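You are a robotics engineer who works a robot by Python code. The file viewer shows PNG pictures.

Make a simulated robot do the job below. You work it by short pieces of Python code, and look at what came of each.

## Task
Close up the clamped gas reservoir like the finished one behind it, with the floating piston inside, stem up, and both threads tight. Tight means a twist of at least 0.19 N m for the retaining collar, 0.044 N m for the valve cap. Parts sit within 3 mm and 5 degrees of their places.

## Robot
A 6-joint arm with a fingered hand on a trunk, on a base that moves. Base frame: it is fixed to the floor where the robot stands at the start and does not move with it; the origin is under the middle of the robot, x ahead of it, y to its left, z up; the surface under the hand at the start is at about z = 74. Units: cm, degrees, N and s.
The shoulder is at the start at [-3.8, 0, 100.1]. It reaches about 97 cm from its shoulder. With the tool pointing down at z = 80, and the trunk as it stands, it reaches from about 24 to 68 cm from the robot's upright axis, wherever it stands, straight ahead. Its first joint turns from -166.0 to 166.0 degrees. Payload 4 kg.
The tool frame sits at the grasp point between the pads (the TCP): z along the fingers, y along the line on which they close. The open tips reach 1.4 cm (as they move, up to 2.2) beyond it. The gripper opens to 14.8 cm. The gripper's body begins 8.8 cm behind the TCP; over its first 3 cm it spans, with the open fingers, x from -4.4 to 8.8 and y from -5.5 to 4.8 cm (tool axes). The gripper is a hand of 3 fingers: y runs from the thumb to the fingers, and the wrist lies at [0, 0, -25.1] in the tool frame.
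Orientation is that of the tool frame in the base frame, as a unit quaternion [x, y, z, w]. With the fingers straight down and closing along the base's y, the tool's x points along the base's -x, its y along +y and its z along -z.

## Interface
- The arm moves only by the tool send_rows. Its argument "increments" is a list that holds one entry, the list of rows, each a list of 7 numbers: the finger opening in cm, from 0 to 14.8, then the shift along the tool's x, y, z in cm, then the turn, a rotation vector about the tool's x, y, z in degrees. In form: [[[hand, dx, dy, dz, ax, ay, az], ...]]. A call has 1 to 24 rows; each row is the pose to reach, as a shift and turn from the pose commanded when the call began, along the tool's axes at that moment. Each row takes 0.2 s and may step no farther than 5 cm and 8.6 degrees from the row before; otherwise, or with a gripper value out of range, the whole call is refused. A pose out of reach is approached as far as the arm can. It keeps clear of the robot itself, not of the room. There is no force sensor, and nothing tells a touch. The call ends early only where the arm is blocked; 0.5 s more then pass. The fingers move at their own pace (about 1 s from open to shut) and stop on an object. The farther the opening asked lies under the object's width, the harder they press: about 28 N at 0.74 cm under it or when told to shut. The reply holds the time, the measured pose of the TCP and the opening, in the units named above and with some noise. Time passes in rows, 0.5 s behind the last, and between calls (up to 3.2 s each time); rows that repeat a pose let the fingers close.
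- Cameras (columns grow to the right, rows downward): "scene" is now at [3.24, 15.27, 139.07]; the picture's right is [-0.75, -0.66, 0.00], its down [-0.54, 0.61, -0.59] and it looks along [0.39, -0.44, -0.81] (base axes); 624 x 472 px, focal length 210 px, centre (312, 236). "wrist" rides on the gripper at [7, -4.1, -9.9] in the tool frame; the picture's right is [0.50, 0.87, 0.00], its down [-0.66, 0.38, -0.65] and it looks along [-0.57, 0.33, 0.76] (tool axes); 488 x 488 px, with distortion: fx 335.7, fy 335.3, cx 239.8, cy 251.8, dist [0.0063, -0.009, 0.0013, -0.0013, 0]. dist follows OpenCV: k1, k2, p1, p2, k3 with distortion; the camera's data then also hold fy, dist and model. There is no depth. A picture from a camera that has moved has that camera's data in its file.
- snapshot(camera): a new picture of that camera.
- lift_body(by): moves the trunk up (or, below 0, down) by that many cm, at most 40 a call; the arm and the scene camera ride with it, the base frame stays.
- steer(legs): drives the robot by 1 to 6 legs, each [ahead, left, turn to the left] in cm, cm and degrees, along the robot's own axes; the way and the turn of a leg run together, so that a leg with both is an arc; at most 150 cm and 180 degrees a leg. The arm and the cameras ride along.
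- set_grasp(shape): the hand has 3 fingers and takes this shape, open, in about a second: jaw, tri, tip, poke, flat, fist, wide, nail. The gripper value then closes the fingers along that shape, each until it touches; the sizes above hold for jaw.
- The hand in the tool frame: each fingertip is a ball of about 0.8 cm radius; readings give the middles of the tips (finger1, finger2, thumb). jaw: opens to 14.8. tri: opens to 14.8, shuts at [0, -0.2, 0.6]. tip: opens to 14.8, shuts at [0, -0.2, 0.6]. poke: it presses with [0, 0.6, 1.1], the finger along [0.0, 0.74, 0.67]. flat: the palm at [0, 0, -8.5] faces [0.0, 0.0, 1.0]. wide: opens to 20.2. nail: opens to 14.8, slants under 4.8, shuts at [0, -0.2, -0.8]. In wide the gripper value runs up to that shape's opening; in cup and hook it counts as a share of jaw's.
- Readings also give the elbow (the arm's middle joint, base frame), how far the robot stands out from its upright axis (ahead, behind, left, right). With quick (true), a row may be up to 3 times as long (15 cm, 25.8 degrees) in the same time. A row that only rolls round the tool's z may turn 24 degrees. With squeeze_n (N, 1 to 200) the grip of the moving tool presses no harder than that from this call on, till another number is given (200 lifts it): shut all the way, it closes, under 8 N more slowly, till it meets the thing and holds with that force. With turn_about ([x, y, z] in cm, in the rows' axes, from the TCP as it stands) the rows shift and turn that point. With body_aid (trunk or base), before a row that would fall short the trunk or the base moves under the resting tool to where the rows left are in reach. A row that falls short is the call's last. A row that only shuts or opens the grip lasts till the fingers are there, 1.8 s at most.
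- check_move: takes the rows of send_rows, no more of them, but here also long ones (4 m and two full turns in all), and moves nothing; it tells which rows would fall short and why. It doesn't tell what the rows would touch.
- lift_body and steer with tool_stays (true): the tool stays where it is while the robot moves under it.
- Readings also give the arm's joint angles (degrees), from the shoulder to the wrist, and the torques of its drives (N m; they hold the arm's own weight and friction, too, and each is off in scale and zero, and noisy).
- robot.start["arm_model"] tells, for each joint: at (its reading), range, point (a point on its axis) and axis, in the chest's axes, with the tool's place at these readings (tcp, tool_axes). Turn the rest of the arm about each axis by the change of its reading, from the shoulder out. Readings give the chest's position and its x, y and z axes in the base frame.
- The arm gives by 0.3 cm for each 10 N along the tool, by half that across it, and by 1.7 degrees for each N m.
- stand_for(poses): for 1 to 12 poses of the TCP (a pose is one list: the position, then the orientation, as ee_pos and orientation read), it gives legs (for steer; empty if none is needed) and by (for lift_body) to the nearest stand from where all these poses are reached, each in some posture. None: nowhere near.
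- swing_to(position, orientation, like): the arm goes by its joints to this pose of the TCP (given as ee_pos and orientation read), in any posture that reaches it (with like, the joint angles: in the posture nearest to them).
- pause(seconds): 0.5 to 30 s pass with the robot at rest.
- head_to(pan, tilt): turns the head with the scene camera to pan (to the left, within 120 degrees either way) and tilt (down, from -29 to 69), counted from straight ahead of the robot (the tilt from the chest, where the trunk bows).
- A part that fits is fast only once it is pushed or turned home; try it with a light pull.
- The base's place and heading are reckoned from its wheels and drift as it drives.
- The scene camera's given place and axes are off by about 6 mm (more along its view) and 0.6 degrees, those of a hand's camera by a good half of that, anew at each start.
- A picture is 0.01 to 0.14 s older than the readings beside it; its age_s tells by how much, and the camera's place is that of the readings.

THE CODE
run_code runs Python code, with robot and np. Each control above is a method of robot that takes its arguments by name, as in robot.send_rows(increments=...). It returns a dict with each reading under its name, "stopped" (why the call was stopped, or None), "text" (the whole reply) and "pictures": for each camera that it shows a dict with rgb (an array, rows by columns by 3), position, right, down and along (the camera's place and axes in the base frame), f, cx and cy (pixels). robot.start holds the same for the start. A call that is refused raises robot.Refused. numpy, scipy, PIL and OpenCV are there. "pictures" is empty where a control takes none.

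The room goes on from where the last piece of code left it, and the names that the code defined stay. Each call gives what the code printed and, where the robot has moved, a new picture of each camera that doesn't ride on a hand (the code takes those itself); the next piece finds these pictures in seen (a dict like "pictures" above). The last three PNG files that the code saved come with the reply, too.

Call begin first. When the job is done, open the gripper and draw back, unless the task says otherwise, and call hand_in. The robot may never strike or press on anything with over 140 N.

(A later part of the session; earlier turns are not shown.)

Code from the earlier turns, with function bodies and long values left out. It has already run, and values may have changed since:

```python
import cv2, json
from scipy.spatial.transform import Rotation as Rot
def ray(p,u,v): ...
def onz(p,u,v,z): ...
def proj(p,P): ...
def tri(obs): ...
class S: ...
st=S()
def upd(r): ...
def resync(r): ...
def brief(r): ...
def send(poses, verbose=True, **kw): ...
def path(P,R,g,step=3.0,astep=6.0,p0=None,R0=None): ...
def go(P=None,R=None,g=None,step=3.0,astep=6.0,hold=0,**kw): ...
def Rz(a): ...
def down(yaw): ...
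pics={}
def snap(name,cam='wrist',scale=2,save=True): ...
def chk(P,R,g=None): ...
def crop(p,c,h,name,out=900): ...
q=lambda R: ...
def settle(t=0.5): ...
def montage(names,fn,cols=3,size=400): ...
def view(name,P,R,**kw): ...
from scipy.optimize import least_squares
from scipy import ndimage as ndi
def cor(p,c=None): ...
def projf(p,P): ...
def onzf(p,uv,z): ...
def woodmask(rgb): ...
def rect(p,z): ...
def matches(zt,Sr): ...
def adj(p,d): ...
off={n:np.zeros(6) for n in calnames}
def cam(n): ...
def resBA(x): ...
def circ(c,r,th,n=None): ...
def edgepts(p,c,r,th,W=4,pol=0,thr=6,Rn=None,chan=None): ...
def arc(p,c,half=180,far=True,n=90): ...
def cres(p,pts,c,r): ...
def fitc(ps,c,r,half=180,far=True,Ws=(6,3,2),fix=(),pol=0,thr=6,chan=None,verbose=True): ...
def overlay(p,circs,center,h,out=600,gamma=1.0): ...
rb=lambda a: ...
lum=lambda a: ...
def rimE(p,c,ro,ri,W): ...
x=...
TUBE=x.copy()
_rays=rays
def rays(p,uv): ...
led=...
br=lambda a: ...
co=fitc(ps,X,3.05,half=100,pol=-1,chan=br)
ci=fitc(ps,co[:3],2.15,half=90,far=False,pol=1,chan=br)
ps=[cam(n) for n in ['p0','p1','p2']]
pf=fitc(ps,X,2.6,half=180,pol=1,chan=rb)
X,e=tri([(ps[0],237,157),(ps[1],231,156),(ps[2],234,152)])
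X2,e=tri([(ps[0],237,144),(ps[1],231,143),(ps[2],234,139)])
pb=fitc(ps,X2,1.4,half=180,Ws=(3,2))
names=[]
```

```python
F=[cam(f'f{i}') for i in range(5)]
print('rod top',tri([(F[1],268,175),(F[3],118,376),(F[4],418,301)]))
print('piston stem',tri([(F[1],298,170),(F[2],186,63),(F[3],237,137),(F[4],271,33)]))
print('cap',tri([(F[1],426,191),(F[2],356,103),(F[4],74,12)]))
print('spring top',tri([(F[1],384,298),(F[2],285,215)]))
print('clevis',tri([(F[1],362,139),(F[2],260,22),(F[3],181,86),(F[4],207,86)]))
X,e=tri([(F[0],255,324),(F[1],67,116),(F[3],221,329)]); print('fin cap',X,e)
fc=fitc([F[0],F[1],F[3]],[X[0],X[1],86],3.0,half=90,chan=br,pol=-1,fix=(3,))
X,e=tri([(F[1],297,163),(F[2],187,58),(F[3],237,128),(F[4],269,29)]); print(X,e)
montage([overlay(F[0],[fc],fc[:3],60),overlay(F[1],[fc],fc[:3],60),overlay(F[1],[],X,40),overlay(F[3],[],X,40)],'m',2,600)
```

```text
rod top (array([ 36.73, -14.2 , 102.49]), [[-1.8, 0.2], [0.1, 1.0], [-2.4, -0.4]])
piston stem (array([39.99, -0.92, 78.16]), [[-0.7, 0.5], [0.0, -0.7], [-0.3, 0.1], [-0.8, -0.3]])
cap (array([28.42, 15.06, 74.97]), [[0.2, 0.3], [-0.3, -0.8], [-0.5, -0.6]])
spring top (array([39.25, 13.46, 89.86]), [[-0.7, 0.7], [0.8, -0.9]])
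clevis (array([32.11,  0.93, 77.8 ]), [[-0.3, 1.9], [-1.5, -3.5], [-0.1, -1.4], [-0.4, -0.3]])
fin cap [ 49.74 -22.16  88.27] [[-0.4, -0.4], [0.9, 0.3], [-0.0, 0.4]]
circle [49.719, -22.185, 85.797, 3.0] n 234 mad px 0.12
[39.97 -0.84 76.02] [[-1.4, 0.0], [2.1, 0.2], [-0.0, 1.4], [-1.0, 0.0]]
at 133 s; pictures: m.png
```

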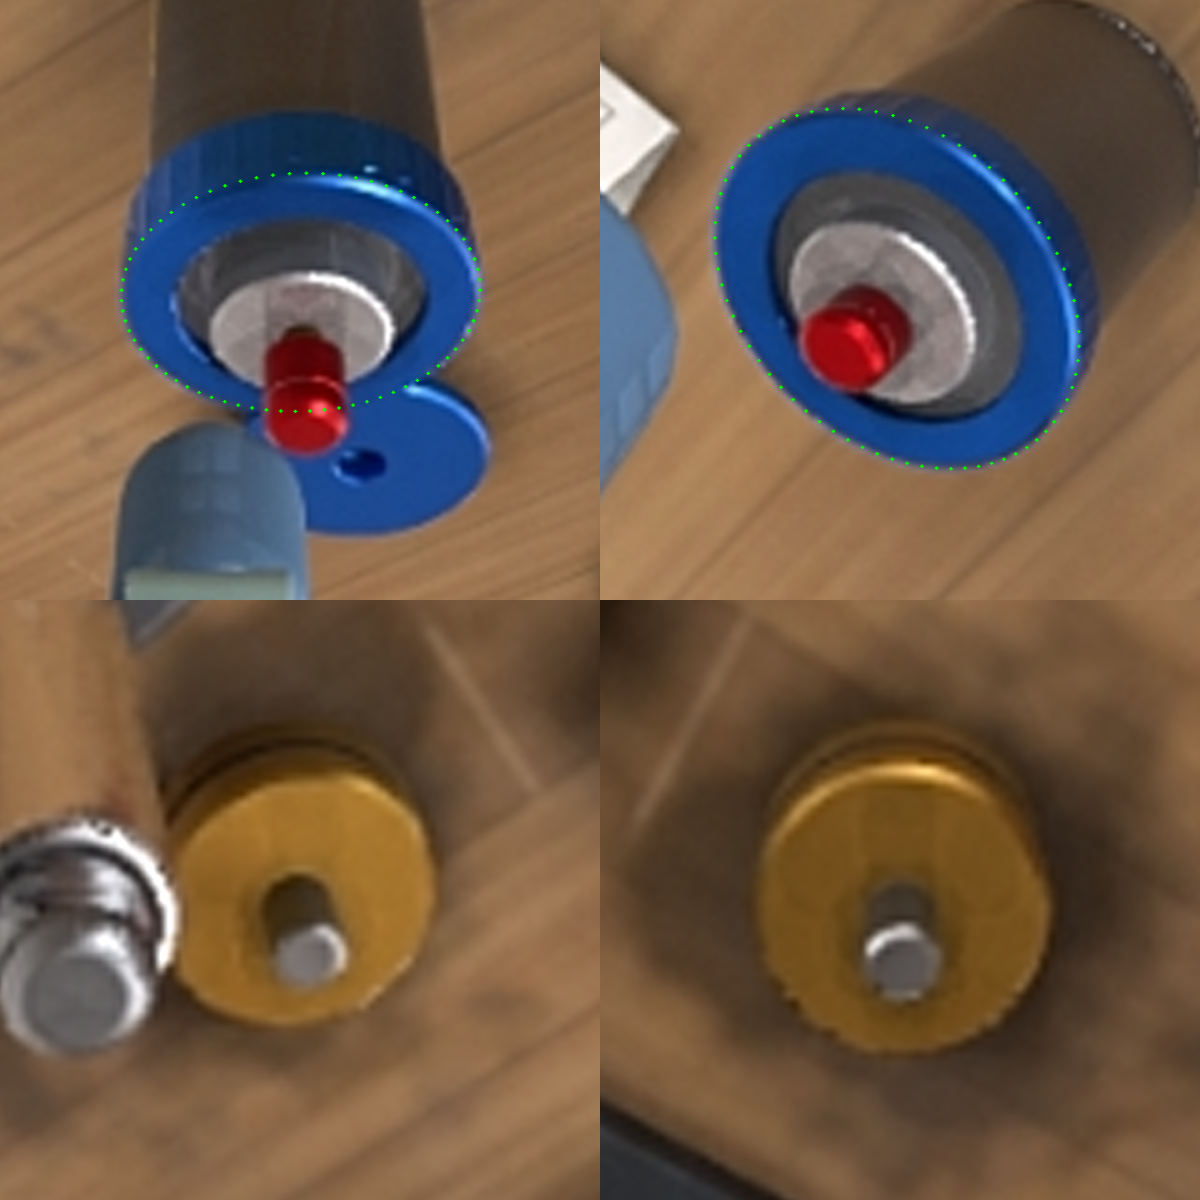

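```python
names=[]
go([38,0,110],down(-170),verbose=False)
go([40,-0.9,110],down(-30),g=4,astep=8,verbose=False)
view('q0',[40,-0.9,92],down(-30))
view('q1',[40,-0.9,83],down(-30))
print(st.last['text'])
MOUNT_R=None
def toolpose(p):
    # nominal tool pose from a picture's given camera data
    M=np.stack([p['right'],p['down'],p['along']],1); R=Rot.from_matrix(M@MC.T); return np.array(p['position'])-R.apply(PC),R
p=pics['q1']; MC=st.mR.inv().as_matrix()@np.stack([p['right'],p['down'],p['along']],1); PC=st.mR.inv().apply(p['position']-st.mp)
print(MC,PC)
def tipoverlay(n,tips,h=120,out=800):
    p=cam(n); P,R=toolpose(pics[n]); u,v=projf(p,P+R.apply([0,0,0.6]))[0]; im=crop(p,(u,v),h,None,out)
    for t in tips:
        c=P+R.apply(t); d=c-p['position']; d/=np.linalg.norm(d); a=np.cross(d,[0,0,1]); a/=np.linalg.norm(a); b=np.cross(d,a)
        th=np.linspace(0,6.283,40)[:,None]; uv=(projf(p,c+0.8*(a*np.cos(th)+b*np.sin(th)))-[u-h,v-h])*out/(2*h)
        for w in uv: cv2.circle(im,(int(w[0]),int(w[1])),1,(0,255,0),-1)
    return im
T=np.mean([settle()['fingertips'] for i in range(5)],0); print(T)
ps=[cam('q0'),cam('q1')]
X,e=tri([(ps[0],*projf(ps[0],[39.97,-0.87,76])[0]),(ps[1],*projf(ps[1],[39.97,-0.87,76])[0])])
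sat=lambda a:(a[...,0]+a[...,1]-2*a[...,2])/(a.sum(2)+30)*200
pd_=fitc(ps+[F[2],F[3],F[4]],X,2.3,half=100,pol=-1,chan=sat,thr=2)
montage([tipoverlay('q1',T,150),overlay(cam('q1'),[pd_],pd_[:3],70,800)],'m',2,800)
```

```text
time: 141.5
ee_pos: [39.87, -0.84, 82.85]
orientation: [0.259, 0.966, 0.0, 0.001]
grip_width: 4.06
shape: jaw
fingertips: [[2.41, 1.34, 0.59], [-2.43, 1.38, 0.62], [0.02, -2.84, 0.56]]
joint angles: [-35.3, 25.5, 0.0, 97.9, -8.8, 47.5, -19.2]
joint torques: [-2.56, -27.22, 1.08, -5.07, -0.01, 0.1, -0.04]
elbow: [17.95, -18.53, 128.33]
trunk travel left (down, up): [-15.0, 16.7]
robot x, y, heading: [0.45, -30.28, 0.1]
stands out: [46.7, 31.6, 35.5, 26.0]
chest position: [-6.65, -30.05, 100.74]
chest axes: [[0.9806, 0.0019, -0.196], [-0.0019, 1.0, 0.0], [0.196, 0.0004, 0.9806]]
head pan, tilt: [-45.0, 50.0]
[[ 0.5  -0.66 -0.57]
 [ 0.87  0.38  0.33]
 [-0.   -0.65  0.76]] [ 7.1  -4.   -9.95]
[[ 2.41  1.34  0.59]
 [-2.43  1.38  0.62]
 [ 0.02 -2.84  0.56]]
circle [40.082, -0.909, 76.007, 2.491] n 450 mad px 0.36
at 144 s; pictures: scene, m.png
```

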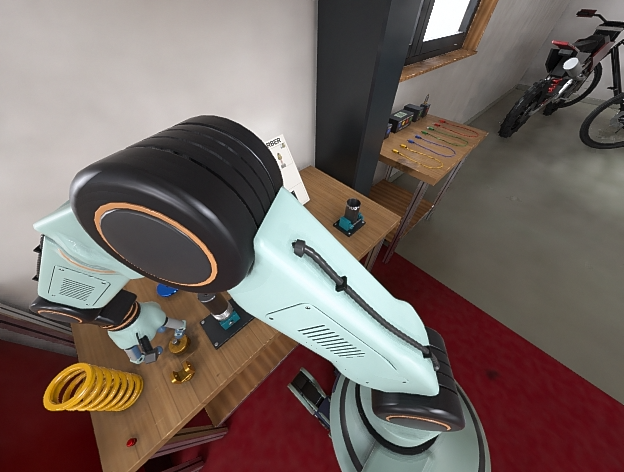

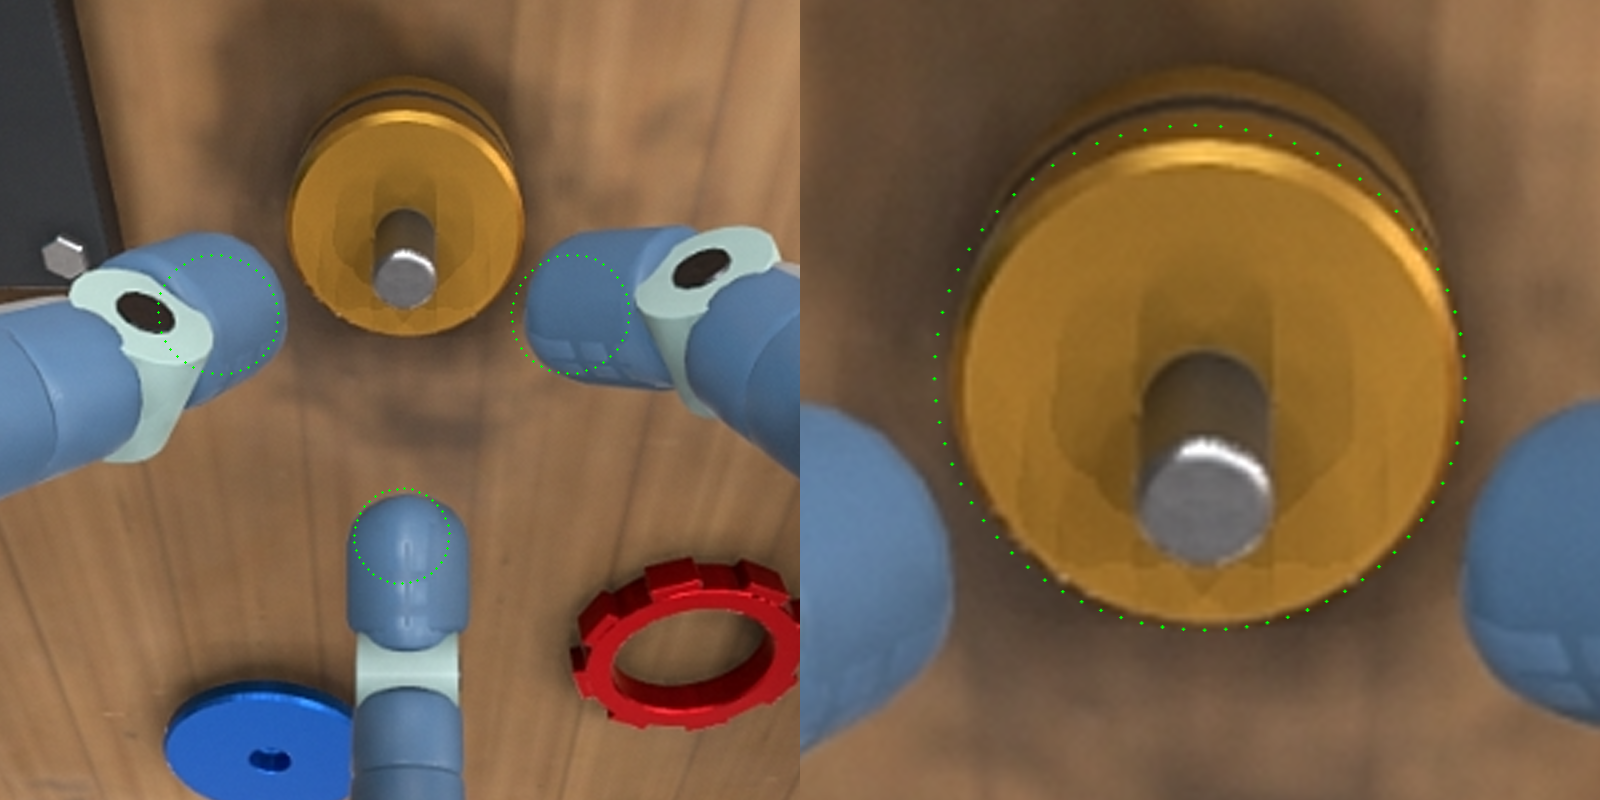

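```python
print(np.round(MC,4).tolist())
cmd={**{f't{i}':([34.5,-70.6,95],down(y)) for i,y in enumerate([0,-55,-110,-165,-220,-275])},
     **{f'u{i}':([34.5,-70.6,88.5],down(y)) for i,y in enumerate([-275,-185,-95,-5])},
     **{f'w{i}':(P,down(y)) for i,(P,y) in enumerate([([34,-58,100],-230),([34,-58,100],-140),([34,-58,100],-50),([32,-48,95],-50),([32,-48,95],10)])}}
A=[];Mm=[]
for n,(P,R) in cmd.items():
    p=pics[n]; Mm.append(R.inv().as_matrix()@np.stack([p['right'],p['down'],p['along']],1))
MC=Rot.from_matrix(Mm).mean().as_matrix(); PC=np.array([7.02,-4.05,-9.9]); print(np.round(MC,4).tolist())
for n,(P,R) in cmd.items():
    Pg,Rg=toolpose(pics[n]); Pb,Rb=toolpose(adj(pics[n],off[n]))
    print(n,Pg-P,(Rg*R.inv()).as_rotvec(degrees=True),'  BA',Pb-P,(Rb*R.inv()).as_rotvec(degrees=True))
```

```text
[[0.4997, -0.6558, -0.5659], [0.8662, 0.3772, 0.3277], [-0.0014, -0.6539, 0.7566]]
[[0.5009, -0.6547, -0.5661], [0.8655, 0.3781, 0.3286], [-0.0011, -0.6546, 0.756]]
t0 [-0.01 -0.02  0.09] [-0.18  0.03 -0.24]   BA [0.04 0.08 0.08] [-0.18 -0.04 -0.25]
t1 [0.08 0.22 0.14] [ 0.18 -0.21  0.1 ]   BA [0.09 0.15 0.08] [ 0.1  -0.23  0.11]
t2 [0.14 0.03 0.13] [-0.18 -0.12  0.2 ]   BA [0.11 0.13 0.03] [-0.21 -0.1   0.16]
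t3 [0.05 0.12 0.03] [-0.02 -0.16  0.15]   BA [ 0.1   0.15 -0.01] [-0.04 -0.19  0.14]
t4 [ 0.19  0.12 -0.  ] [-0.01 -0.1  -0.09]   BA [0.17 0.1  0.1 ] [ 0.01 -0.02 -0.19]
t5 [0.21 0.08 0.09] [ 0.17 -0.08 -0.01]   BA [0.14 0.08 0.11] [ 0.1  -0.12  0.06]
u0 [0.05 0.22 0.04] [ 0.12 -0.13  0.1 ]   BA [0.11 0.22 0.08] [ 0.18 -0.22  0.04]
u1 [0.09 0.17 0.09] [-0.05  0.04 -0.1 ]   BA [0.09 0.11 0.11] [-0.03 -0.   -0.1 ]
u2 [0.08 0.09 0.19] [ 0.07 -0.09 -0.08]   BA [0.08 0.09 0.14] [ 0.1  -0.14  0.03]
u3 [0.07 0.02 0.19] [-0.12  0.07 -0.19]   BA [0.07 0.09 0.17] [-0.12  0.03 -0.18]
w0 [0.17 0.19 0.08] [ 0.11 -0.06 -0.01]   BA [0.2  0.2  0.08] [ 0.12 -0.08 -0.11]
w1 [0.05 0.03 0.01] [0.17 0.01 0.2 ]   BA [0.08 0.02 0.07] [ 0.14 -0.06  0.11]
w2 [0.04 0.09 0.  ] [ 0.27 -0.03 -0.09]   BA [0.04 0.05 0.1 ] [ 0.31 -0.02 -0.03]
w3 [0.09 0.03 0.11] [ 0.01  0.01 -0.01]   BA [ 0.04 -0.02  0.13] [ 0.08 -0.03 -0.02]
w4 [0.11 0.01 0.13] [-0.01 -0.22  0.08]   BA [ 0.11 -0.04  0.1 ] [-0.1  -0.09  0.18]
at 144 s; pictures: none, as the robot has not moved
```

```python
cmd.update({'c0':([30.6,-51.3,84],down(10)),'c1':([30.6,-51.3,84],down(-110)),'c2':([30.6,-51.3,84],down(-230)),
'p0':([33,-40.7,84],down(-230)),'p1':([33,-40.7,84],down(-110)),'p2':([33,-40.7,84],down(10)),'s0':([30.6,-54,79.5],down(35)),
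'f0':([42,-34,94],down(20)),'f1':([38,-15,106],down(20)),'f2':([36,2,106],down(20)),'f3':([36,6,106],down(-90)),'f4':([36,0,106],down(-170)),
'q0':([40,-0.9,92],down(-30)),'q1':([40,-0.9,83],down(-30))})
O=np.array([35,-50,90.])
def rT(x):
    E=Rot.from_rotvec(np.radians(x[3:])); out=[]
    for n,(P,R) in cmd.items():
        Pg,Rg=toolpose(pics[n]); out+=list((Pg-(O+E.apply(np.array(P)-O)+x[:3]))/0.06)+list((Rg*(E*R).inv()).as_rotvec(degrees=True)/0.12)
    return np.array(out)
so=least_squares(rT,np.zeros(6)); print(so.x); rr=so.fun.reshape(-1,6)*[.06,.06,.06,.12,.12,.12]
for n,a in list(zip(cmd,rr))[15:]: print(n,a)
print(rr.std(0))
Terr=so.x
```

```text
[ 0.06  0.08  0.06 -0.05 -0.05  0.07]
c0 [ 0.18 -0.04 -0.12 -0.01 -0.15  0.11]
c1 [-0.02  0.09  0.08  0.19 -0.1  -0.17]
c2 [ 0.09 -0.02  0.03  0.13 -0.15 -0.09]
p0 [ 0.06 -0.13  0.02  0.09 -0.02 -0.04]
p1 [-0.02 -0.09  0.02 -0.02 -0.01  0.26]
p2 [ 0.04 -0.03 -0.18  0.04  0.16 -0.24]
s0 [-0.05 -0.12  0.08 -0.26  0.02 -0.22]
f0 [-0.11  0.11  0.09  0.01  0.11  0.07]
f1 [ 0.02 -0.05 -0.19 -0.06  0.18 -0.01]
f2 [-0.01  0.12  0.11 -0.06  0.12 -0.08]
f3 [-0.06  0.02 -0.01 -0.25 -0.05  0.14]
f4 [ 0.06  0.    0.14  0.14 -0.06 -0.13]
q0 [-0.23 -0.14 -0.18  0.05 -0.   -0.13]
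q1 [-0.19  0.05 -0.14  0.03 -0.01 -0.17]
[0.09 0.08 0.09 0.13 0.09 0.14]
at 144 s; pictures: none, as the robot has not moved
```

```python
E=Rot.from_rotvec(np.radians(Terr[3:]))
st.p=O+E.apply(st.p-O)+Terr[:3]; st.R=E*st.R
_snap=snap
def snap(name,cam='wrist',scale=2,save=False):
    p=_snap(name,cam,scale,save); p['cmd']=(st.p.copy(),st.R); return p
def camat(p,P,R):
    q=dict(p); M=R.as_matrix()@MC; q['position']=np.array(P)+R.apply(PC); q['right'],q['down'],q['along']=M[:,0],M[:,1],M[:,2]; return cor(q)
def camc(n): return camat(pics[n],*pics[n]['cmd'])
view('q2',[40,-0.9,81],down(-30)); brief(st.last)
p=camc('q2')
yel=lambda a:a[...,1]-a[...,2]
pd_=fitc([p],[40,-0.9,75.95],2.3,half=180,pol=-1,chan=yel,thr=3,fix=(2,))
sm=fitc([p],[pd_[0],pd_[1],78.15],0.5,half=100,pol=1,chan=rb,thr=3,fix=(0,1))
montage([tipoverlay('q2',st.last['fingertips'],150),overlay(p,[pd_,sm],pd_[:3],70,800)],'m',2,800)
```

```text
t 145.2 pos [39.85, -0.88, 81.03] err [-0.15  0.02  0.03] rerr [-0.03 -0.11  0.02] grip 4.06 stopped None
circle [40.334, -0.875, 75.95, 2.411] n 90 mad px 0.19
circle [40.334, -0.875, 77.978, 0.608] n 90 mad px 0.11
at 145 s; pictures: scene, m.png
```

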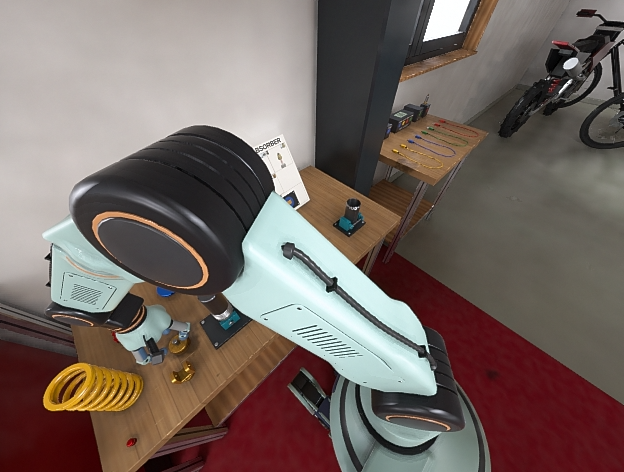

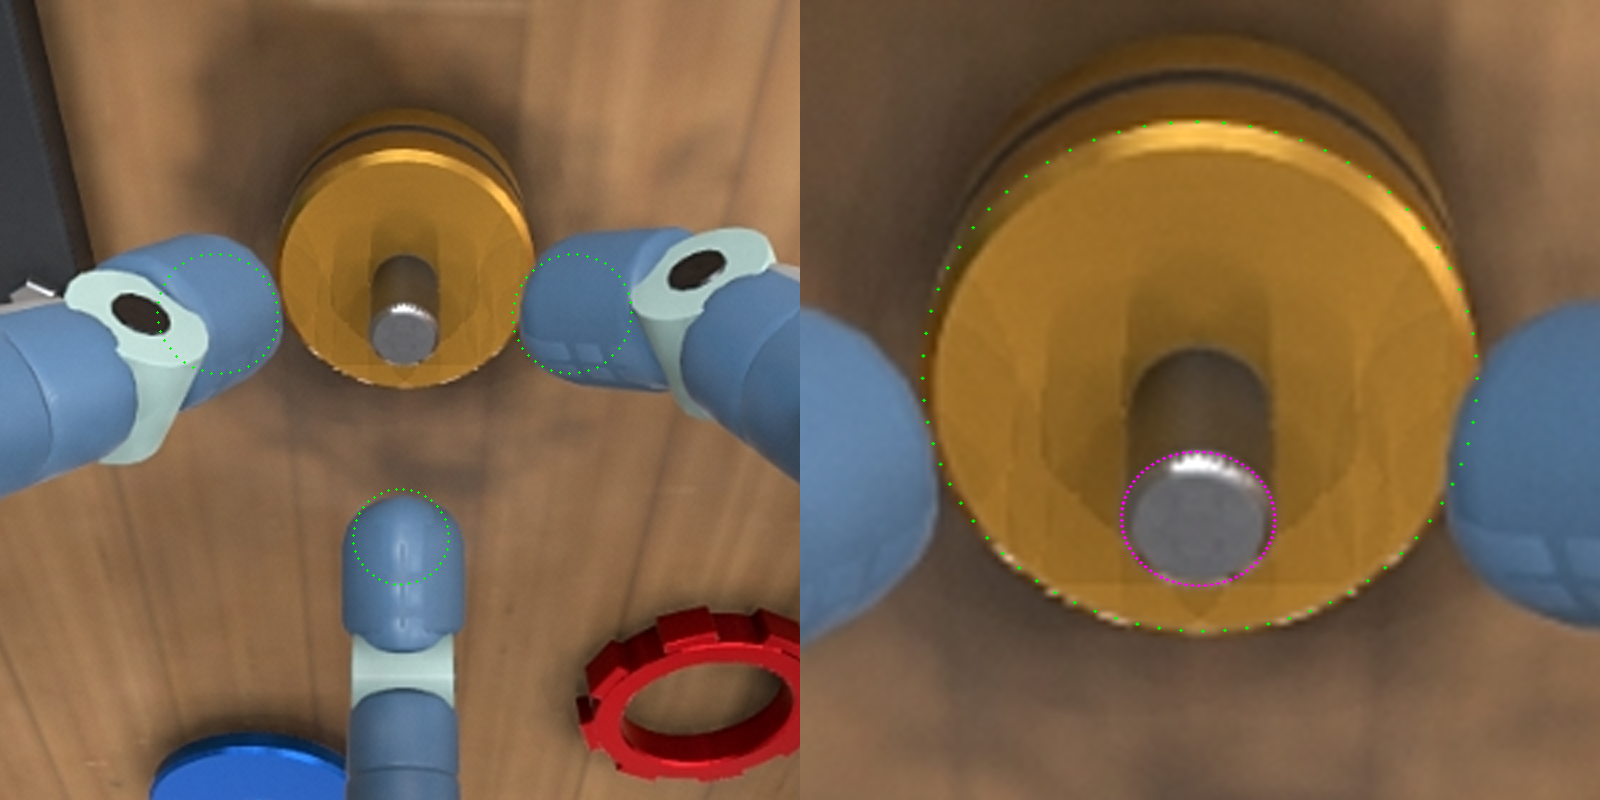

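```python
for n,(P,R) in cmd.items(): pics[n]['cmd']=(O+E.apply(np.array(P)-O)+Terr[:3],E*R)
ps=[camc(n) for n in ['q0','q1','q2']]
pd_=fitc(ps,[40.3,-0.9,76],2.37,half=180,pol=-1,chan=yel,thr=3)
sm=fitc(ps,[pd_[0],pd_[1],78.05],0.6,half=100,pol=1,chan=rb,thr=3,fix=(0,1),Ws=(3,2))
ps=[cam(n) for n in ['q0','q1','q2','f2','f3','f4','f1']]
fitc(ps,[40.1,-0.9,76],2.37,half=100,pol=-1,chan=yel,thr=3,Ws=(3,2))
# profile along the near side in q2
p=camc('q2'); d=pd_[:2]-p['position'][:2]; d/=np.linalg.norm(d)
zs=np.arange(73.8,76.5,0.1); uv=projf(p,np.array([[*(pd_[:2]-d*pd_[3]),z] for z in zs]))
for z,(u,v) in zip(zs,uv): print(round(z,1),p['rgb'][int(round(v)),int(round(u))],end='; ')
```

```text
circle [40.394, -0.877, 75.857, 2.421] n 270 mad px 0.46
circle [40.394, -0.877, 77.895, 0.613] n 270 mad px 0.45
circle [40.054, -0.921, 76.116, 2.349] n 630 mad px 0.2
73.8 [85 59 25]; 73.9 [90 61 22]; 74.0 [90 61 22]; 74.1 [94 63 22]; 74.2 [95 63 22]; 74.3 [97 66 28]; 74.4 [97 66 28]; 74.5 [95 71 43]; 74.6 [56 41 27]; 74.7 [56 41 27]; 74.8 [59 46 33]; 74.9 [85 64 39]; 75.0 [86 63 39]; 75.1 [105  73  35]; 75.2 [109  72  27]; 75.3 [110  72  24]; 75.4 [110  72  24]; 75.5 [112  73  23]; 75.6 [117  75  21]; 75.7 [126  80  10]; 75.8 [242 190  98]; 75.9 [242 190  98]; 76.0 [247 190  83]; 76.1 [246 188  77]; 76.2 [249 192  88]; 76.3 [201 148  56]; 76.4 [201 148  56]; 76.5 [159 109  30];
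at 145 s; pictures: none, as the robot has not moved
```

```python
pd_=fitc([camc('q2')],[40.15,-0.9,76.3],2.35,half=180,pol=-1,chan=yel,thr=3,fix=(3,))
c=pd_[:3]
go([c[0],c[1],80.5],g=2.6,hold=2)
go([c[0],c[1],c[2]+1.85],step=0.8,hold=1); snap('q3')
r=go(g=0,hold=2,squeeze_n=15); print(r['fingertips']); snap('q4')
r=go(st.p+[0,0,3],step=0.8,hold=1); print(r['fingertips']); snap('q5')
montage([crop(pics[n],(237,215),110,None,500) for n in ['q3','q4','q5']],'m',3,500)
```

```text
circle [40.134, -0.869, 76.339, 2.35] n 90 mad px 0.19
t 146.2 pos [40.22, -0.8, 80.54] err [0.09 0.07 0.04] rerr [-0.03 -0.11  0.02] grip 2.48 stopped None
t 147.2 pos [39.99, -0.95, 78.07] err [-0.14 -0.08 -0.12] rerr [-0.11  0.03  0.02] grip 2.68 stopped None
t 148.8 pos [40.01, -0.94, 78.08] err [-0.12 -0.07 -0.11] rerr [-0.03 -0.11  0.02] grip 0.85 stopped None
[[0.92, 0.5, 0.46], [-0.9, 0.57, 0.56], [-0.03, -1.22, 0.45]]
t 150.3 pos [40.03, -0.77, 81.28] err [-0.1   0.1   0.09] rerr [-0.03 -0.11  0.02] grip 0.22 stopped None
[[0.69, 0.37, 0.66], [-0.43, 0.27, 0.38], [0.08, -0.94, 0.61]]
at 150 s; pictures: scene, m.png
```

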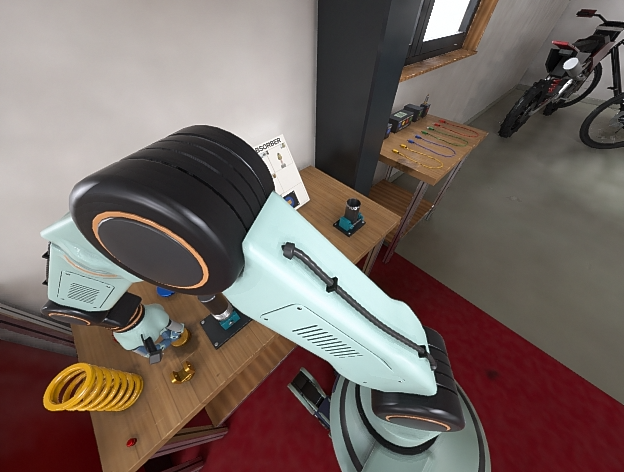

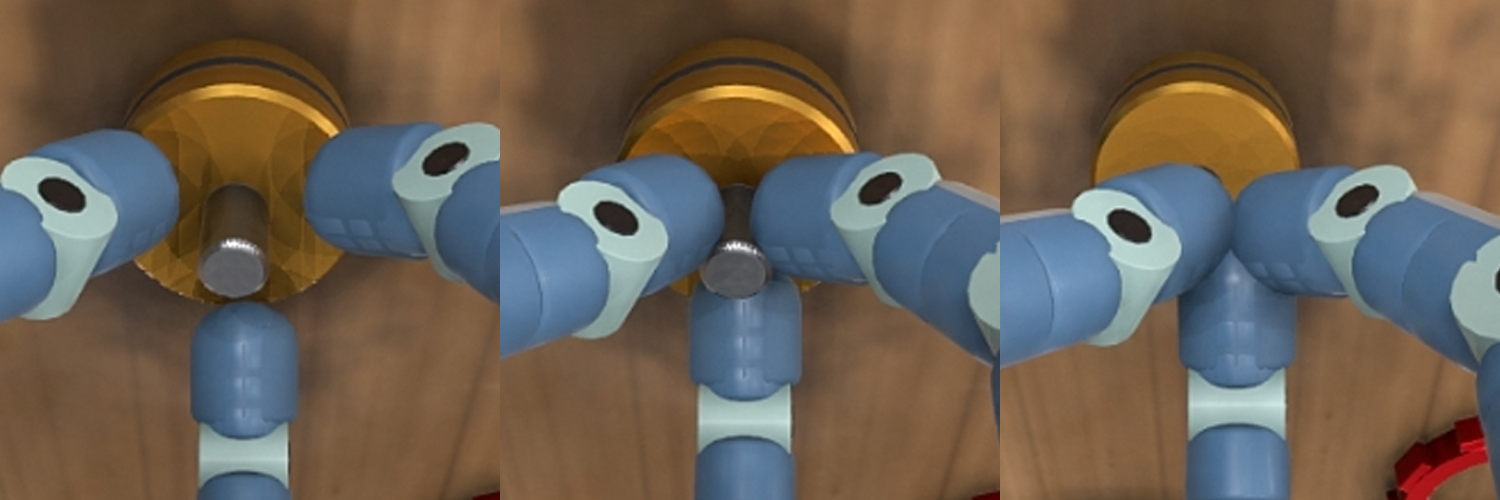

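```python
go(g=4,hold=2); settle(); snap('q6')
pd2=fitc([camc('q6')],pd_[:3],2.35,half=180,pol=-1,chan=yel,thr=3,fix=(3,))
c=pd2[:3]
go([c[0],c[1],80.5],g=2.6,hold=2)
go([c[0],c[1],77.85],step=0.8,hold=1); snap('q3')
r=go(g=0,hold=3,squeeze_n=28); print(r['fingertips'],r['joint torques']); snap('q4')
r=go(st.p+[0,0,0.4],step=0.2,hold=1); print(r['fingertips'],r['joint torques']); snap('q5')
montage([crop(pics[n],(237,215),110,None,500) for n in ['q6','q3','q4','q5']],'m',2,500)
```

```text
t 151.4 pos [40.03, -0.78, 81.27] err [-0.1   0.09  0.08] rerr [-0.03 -0.11  0.02] grip 4.04 stopped None
circle [40.501, -0.948, 76.211, 2.35] n 30 mad px 0.77
t 153.0 pos [40.47, -0.93, 80.68] err [-0.03  0.02  0.18] rerr [-0.03 -0.11  0.02] grip 2.65 stopped None
t 154.2 pos [40.54, -0.89, 77.81] err [ 0.04  0.06 -0.04] rerr [-0.03 -0.11  0.02] grip 2.68 stopped None
t 155.5 pos [40.52, -0.9, 77.83] err [ 0.02  0.05 -0.02] rerr [-0.11  0.03  0.02] grip 0.79 stopped None
[[1.09, 0.62, 0.59], [-1.72, 0.97, 0.59], [-0.03, -0.65, 0.54]] [-2.73, -27.69, 0.46, -4.63, -0.09, 0.05, -0.08]
t 156.8 pos [40.45, -0.97, 78.35] err [-0.05 -0.02  0.1 ] rerr [-0.03 -0.11  0.02] grip 0.0 stopped None
[[0.66, 0.53, 0.72], [-0.84, 0.46, 0.74], [0.01, -0.62, 0.67]] [-2.29, -27.76, 0.64, -4.75, 0.0, 0.13, -0.07]
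at 157 s; pictures: scene, m.png
```

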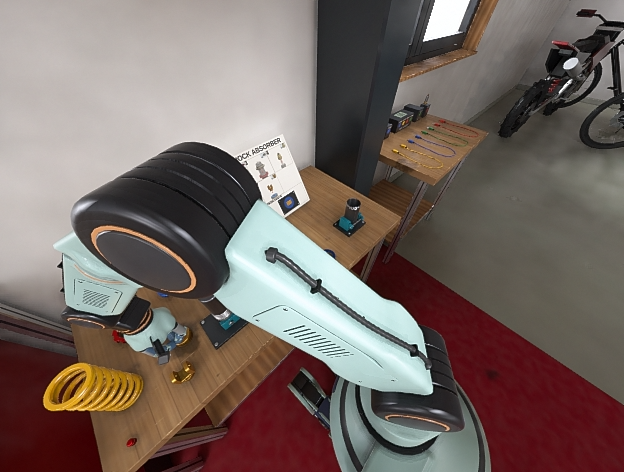

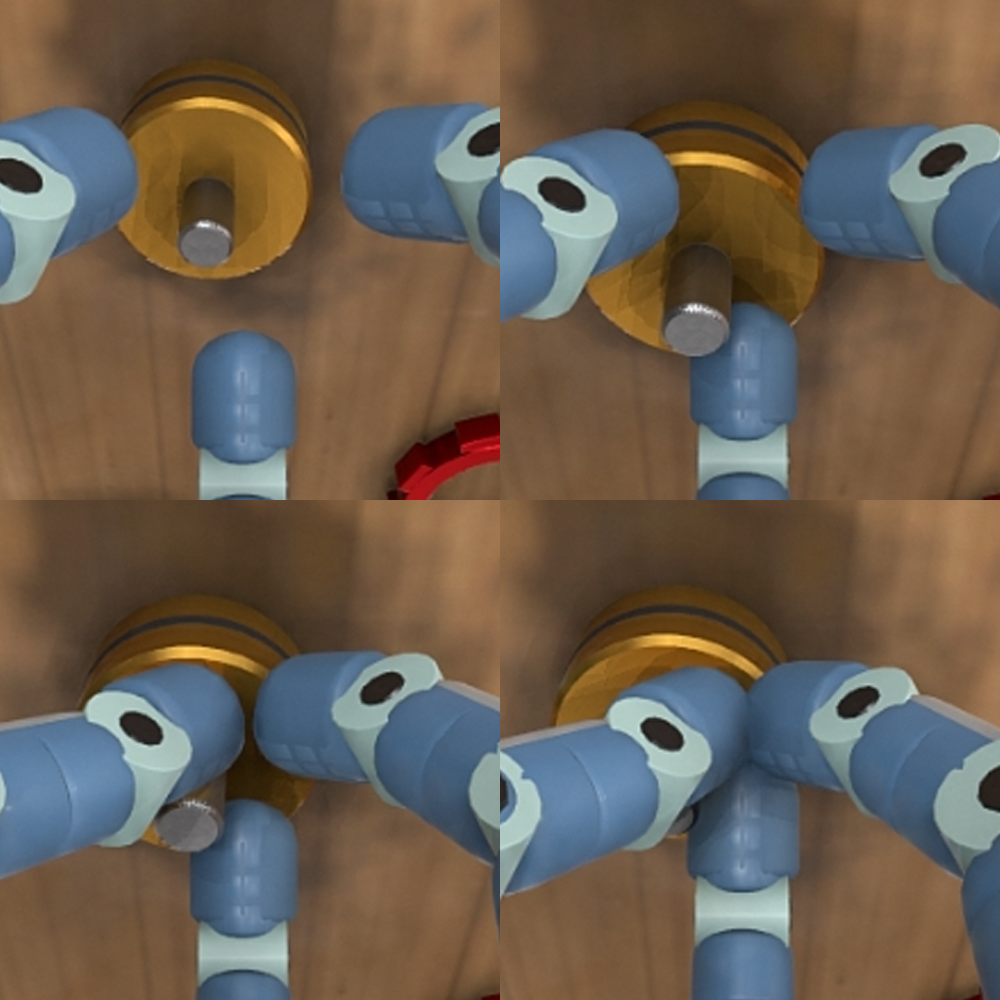

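```python
go(g=4.5,hold=2,squeeze_n=200); go(st.p+[0,0,4],step=1.5); settle(); snap('q7')
p=camc('q7')
def blob(p,mask,near):
    lab,n=ndi.label(ndi.binary_fill_holes(ndi.binary_closing(mask,iterations=2))); best=None
    for i in range(1,n+1):
        yy,xx=np.nonzero(lab==i)
        if len(xx)<150: continue
        d=np.hypot(xx.mean()-near[0],yy.mean()-near[1])
        if best is None or d<best[0]: best=(d,xx.mean(),yy.mean(),len(xx))
    return best[1:]
def goldmask(p):
    h=cv2.cvtColor(p['rgb'],cv2.COLOR_RGB2HSV); return (h[...,0]>=14)&(h[...,0]<=26)&(h[...,1]>175)&(h[...,2]>80)
u,v,n=blob(p,goldmask(p),projf(p,pd_[:3])[0]); X=onzf(p,[[u,v]],75.7)[0]; print(u,v,n,X)
pd2=fitc([p],[X[0],X[1],76.3],2.35,half=180,pol=-1,chan=yel,thr=3,fix=(3,))
sm=fitc([p],[pd2[0],pd2[1],pd2[2]+2],0.6,half=100,pol=1,chan=rb,thr=3,fix=(0,1),Ws=(3,2))
montage([overlay(p,[pd2,sm],pd2[:3],90,600),'q7'],'m',2,600)
```

```text
t 158.3 pos [40.45, -0.98, 78.35] err [-0.05 -0.03  0.1 ] rerr [-0.03 -0.11  0.02] grip 4.49 stopped None
t 159.3 pos [40.57, -0.93, 82.24] err [ 0.07  0.02 -0.01] rerr [-0.14 -0.08  0.02] grip 4.49 stopped None
211.37868267967724 163.27397260273972 5329 [41.25 -2.19 75.7 ]
circle [41.37, -2.4, 76.244, 2.35] n 75 mad px 0.18
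circle [41.37, -2.4, 78.24, 0.592] n 90 mad px 0.11
at 160 s; pictures: scene, m.png
```

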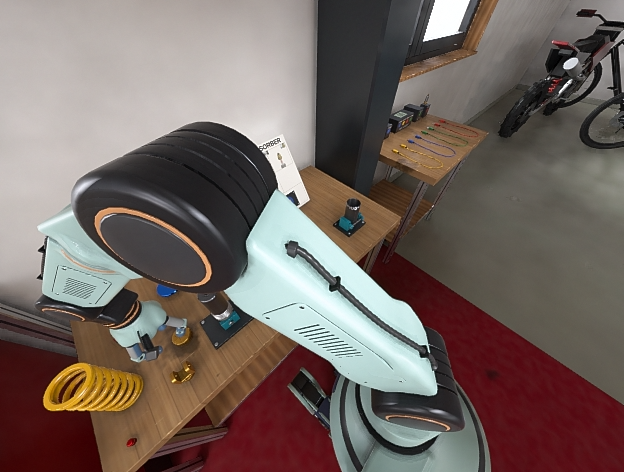

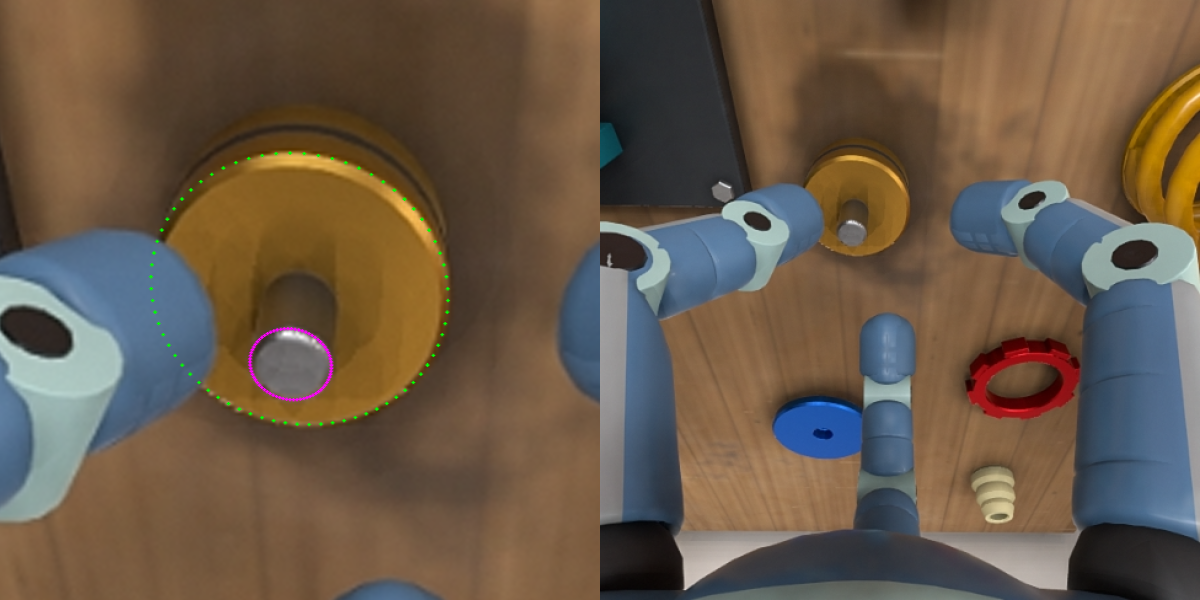

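```python
c=pd2[:3]
go([c[0],c[1],81],g=2.4,hold=2)
go([c[0],c[1],77.95],step=0.8,hold=1); snap('q3')
def stemtool(n,z=None,r=0.6,guess=(0,0,-0.3)):
    p=camc(n); P,R=pics[n]['cmd']; c0=P+R.apply(guess)
    x=fitc([p],c0,r,half=180,Ws=(8,4,2),fix=(2,3),verbose=False)
    return R.inv().apply(x[:3]-P)
print(stemtool('q3'))
r=go(g=0.85,hold=3); print(r['fingertips']); snap('q4'); print(stemtool('q4'))
r=settle(2); print(r['fingertips'],r['grip_width']); snap('q5'); print(stemtool('q5'))
montage([crop(pics[n],(237,215),110,None,500) for n in ['q3','q4','q5']],'m',3,500)
```

```text
t 160.9 pos [41.56, -2.43, 80.99] err [ 0.19 -0.03 -0.01] rerr [-0.03 -0.11  0.02] grip 2.51 stopped None
t 162.2 pos [41.35, -2.62, 78.11] err [-0.02 -0.22  0.16] rerr [-0.03 -0.11  0.02] grip 2.46 stopped None
[ 0.05  0.13 -0.3 ]
t 163.9 pos [41.37, -2.6, 78.11] err [-0.   -0.2   0.16] rerr [-0.03 -0.11  0.02] grip 1.07 stopped None
[[0.96, 0.58, 0.5], [-0.96, 0.55, 0.47], [0.0, -1.06, 0.47]]
[-0.01  0.06 -0.3 ]
[[1.02, 0.44, 0.54], [-1.0, 0.45, 0.45], [0.0, -1.06, 0.47]] 1.16
[-0.04  0.05 -0.3 ]
at 166 s; pictures: scene, m.png
```

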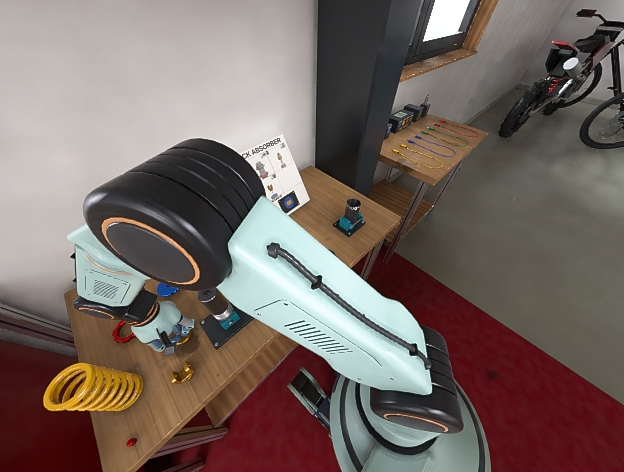

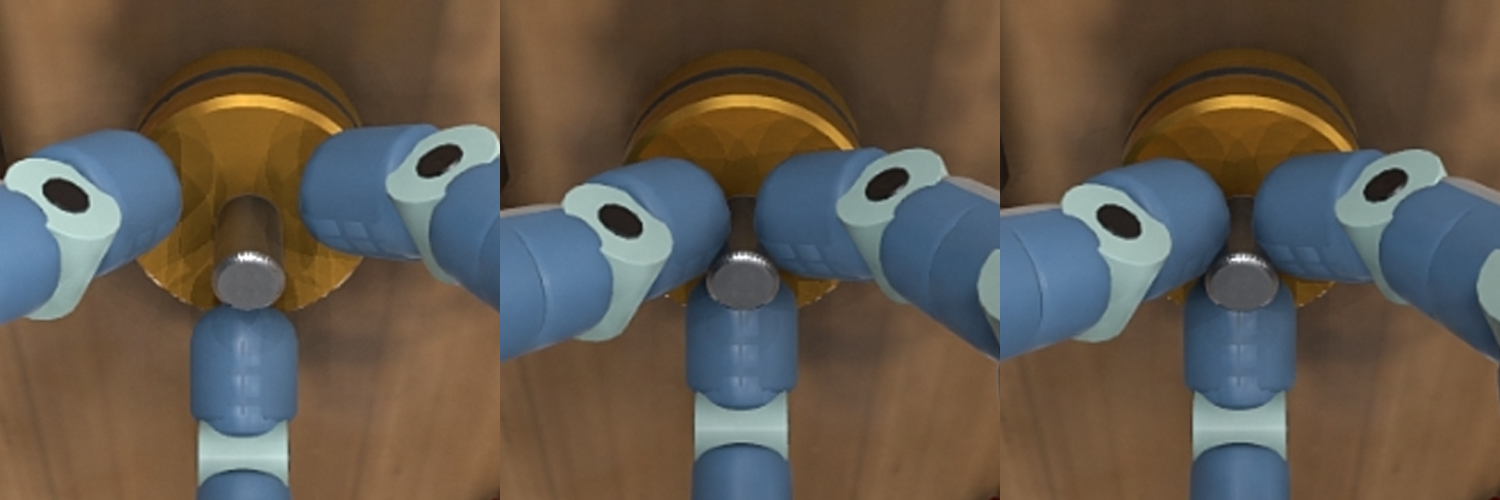

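```python
r=go(st.p+[0,0,0.6],step=0.2,hold=1); print(r['fingertips']); snap('q3'); print(stemtool('q3'))
r=settle(2); print(r['fingertips'],r['grip_width']); snap('q4'); print(stemtool('q4'))
r=settle(3); print(r['fingertips'],r['grip_width']); snap('q5'); print(stemtool('q5'))
montage([crop(pics[n],(237,215),110,None,500) for n in ['q3','q4','q5']],'m',3,500)
```

```text
t 166.9 pos [41.41, -2.33, 78.61] err [0.04 0.07 0.06] rerr [-0.14 -0.08  0.02] grip 1.16 stopped None
[[1.02, 0.44, 0.54], [-1.0, 0.45, 0.45], [0.0, -1.06, 0.47]]
[-0.04  0.05 -0.3 ]
[[1.02, 0.44, 0.54], [-1.0, 0.45, 0.45], [0.0, -1.06, 0.47]] 1.15
[-0.02  0.03 -0.3 ]
[[1.02, 0.44, 0.54], [-1.0, 0.45, 0.45], [0.0, -1.06, 0.47]] 1.16
[-0.03  0.04 -0.3 ]
at 172 s; pictures: scene, m.png
```

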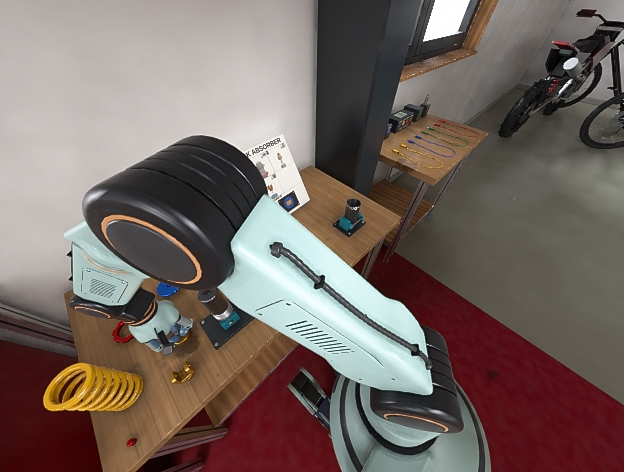

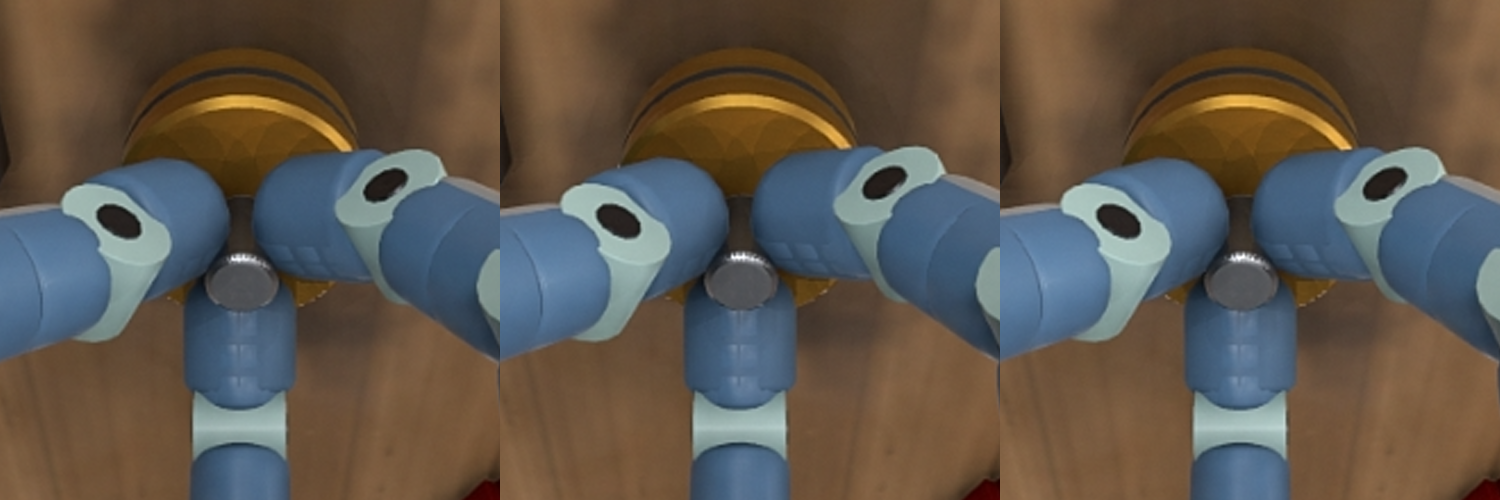

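```python
def smooth(P,R=None,g=None,vmax=2.5,amax=7.0,hold=0,**kw):
    R=st.R if R is None else R; g=st.g if g is None else g
    P=np.array(P,float); p0=st.p.copy(); R0=st.R; rv=(R0.inv()*R).as_rotvec()
    n=int(max(2,np.ceil(1.57*np.linalg.norm(P-p0)/vmax),np.ceil(1.57*np.degrees(np.linalg.norm(rv))/amax)))
    s=(1-np.cos(np.pi*np.arange(1,n+1)/n))/2
    ps=[(g,p0+(P-p0)*k,R0*Rot.from_rotvec(rv*k)) for k in s]; ps+=[ps[-1]]*hold
    return send(ps,**kw)
smooth([40.5,-1,86]); 
smooth([33,0,93]); 
smooth([26.5,-3,93],down(-60)); snap('q3'); print(stemtool('q3'),st.last['fingertips'])
for P in ([26.5,-15,93],[26.5,-26,93],[35.32,-70.66,93]): chk(P,down(-60))
montage(['q3'],'m',1,700)
```

```text
t 173.4 pos [40.46, -0.93, 86.11] err [-0.04  0.07  0.11] rerr [-0.14 -0.08  0.02] grip 1.17 stopped None
t 175.3 pos [32.99, 0.19, 93.09] err [-0.01  0.19  0.09] rerr [-0.14 -0.08  0.02] grip 1.17 stopped None
t 177.0 pos [26.46, -2.96, 93.1] err [-0.04  0.04  0.1 ] rerr [0.06 0.1  0.  ] grip 1.17 stopped None
[-0.03  0.04 -0.3 ] [[1.02, 0.44, 0.54], [-1.0, 0.45, 0.45], [0.0, -1.06, 0.47]]
every row is in reach
fingertips at the last pose, as now bent (base frame): [[26.4, -13.9, 92.5], [27.4, -15.6, 92.5], [25.6, -15.6, 92.5]]
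every row is in reach
fingertips at the last pose, as now bent (base frame): [[26.4, -24.9, 92.5], [27.4, -26.7, 92.5], [25.6, -26.6, 92.5]]
every row is in reach
fingertips at the last pose, as now bent (base frame): [[35.3, -69.6, 92.5], [36.3, -71.3, 92.5], [34.4, -71.2, 92.5]]
at 177 s; pictures: scene, m.png
```

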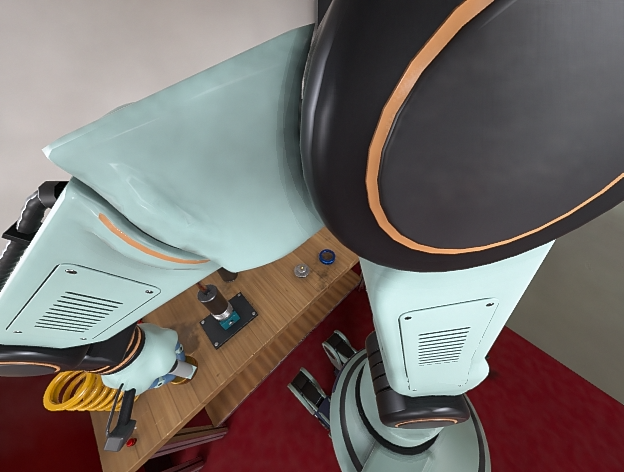

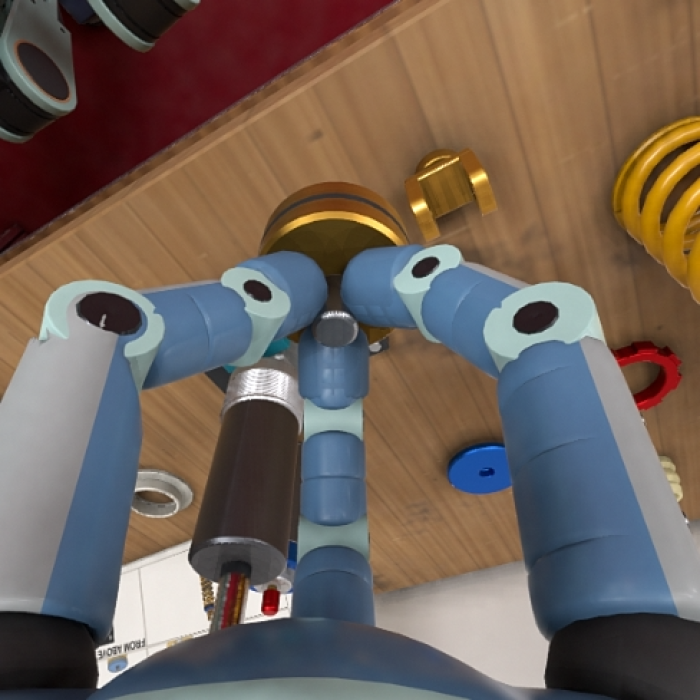

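```python
smooth([26.5,-24,93])
smooth([31,-48,93])
smooth([35.32,-70.66,93],hold=2); settle(); snap('i0'); print(stemtool('i0'),st.last['fingertips'])
p=camc('i0')
montage([overlay(p,[TUBE[:4],np.r_[TUBE[:3],TUBE[4]]],[35.32,-70.66,89],110,900)],'m',1,900)
```

```text
t 180.2 pos [26.64, -23.98, 93.04] err [0.14 0.02 0.04] rerr [-0.06 -0.1  -0.16] grip 1.17 stopped None
t 183.8 pos [30.92, -48.03, 92.97] err [-0.08 -0.03 -0.03] rerr [-0.06 -0.1  -0.16] grip 1.17 stopped None
t 187.2 pos [35.38, -70.69, 92.87] err [ 0.06 -0.03 -0.13] rerr [-0.06 -0.1  -0.16] grip 1.13 stopped None
[-0.04  0.08 -0.3 ] [[1.02, 0.44, 0.54], [-1.0, 0.45, 0.45], [0.0, -1.06, 0.47]]
at 188 s; pictures: scene, m.png
```

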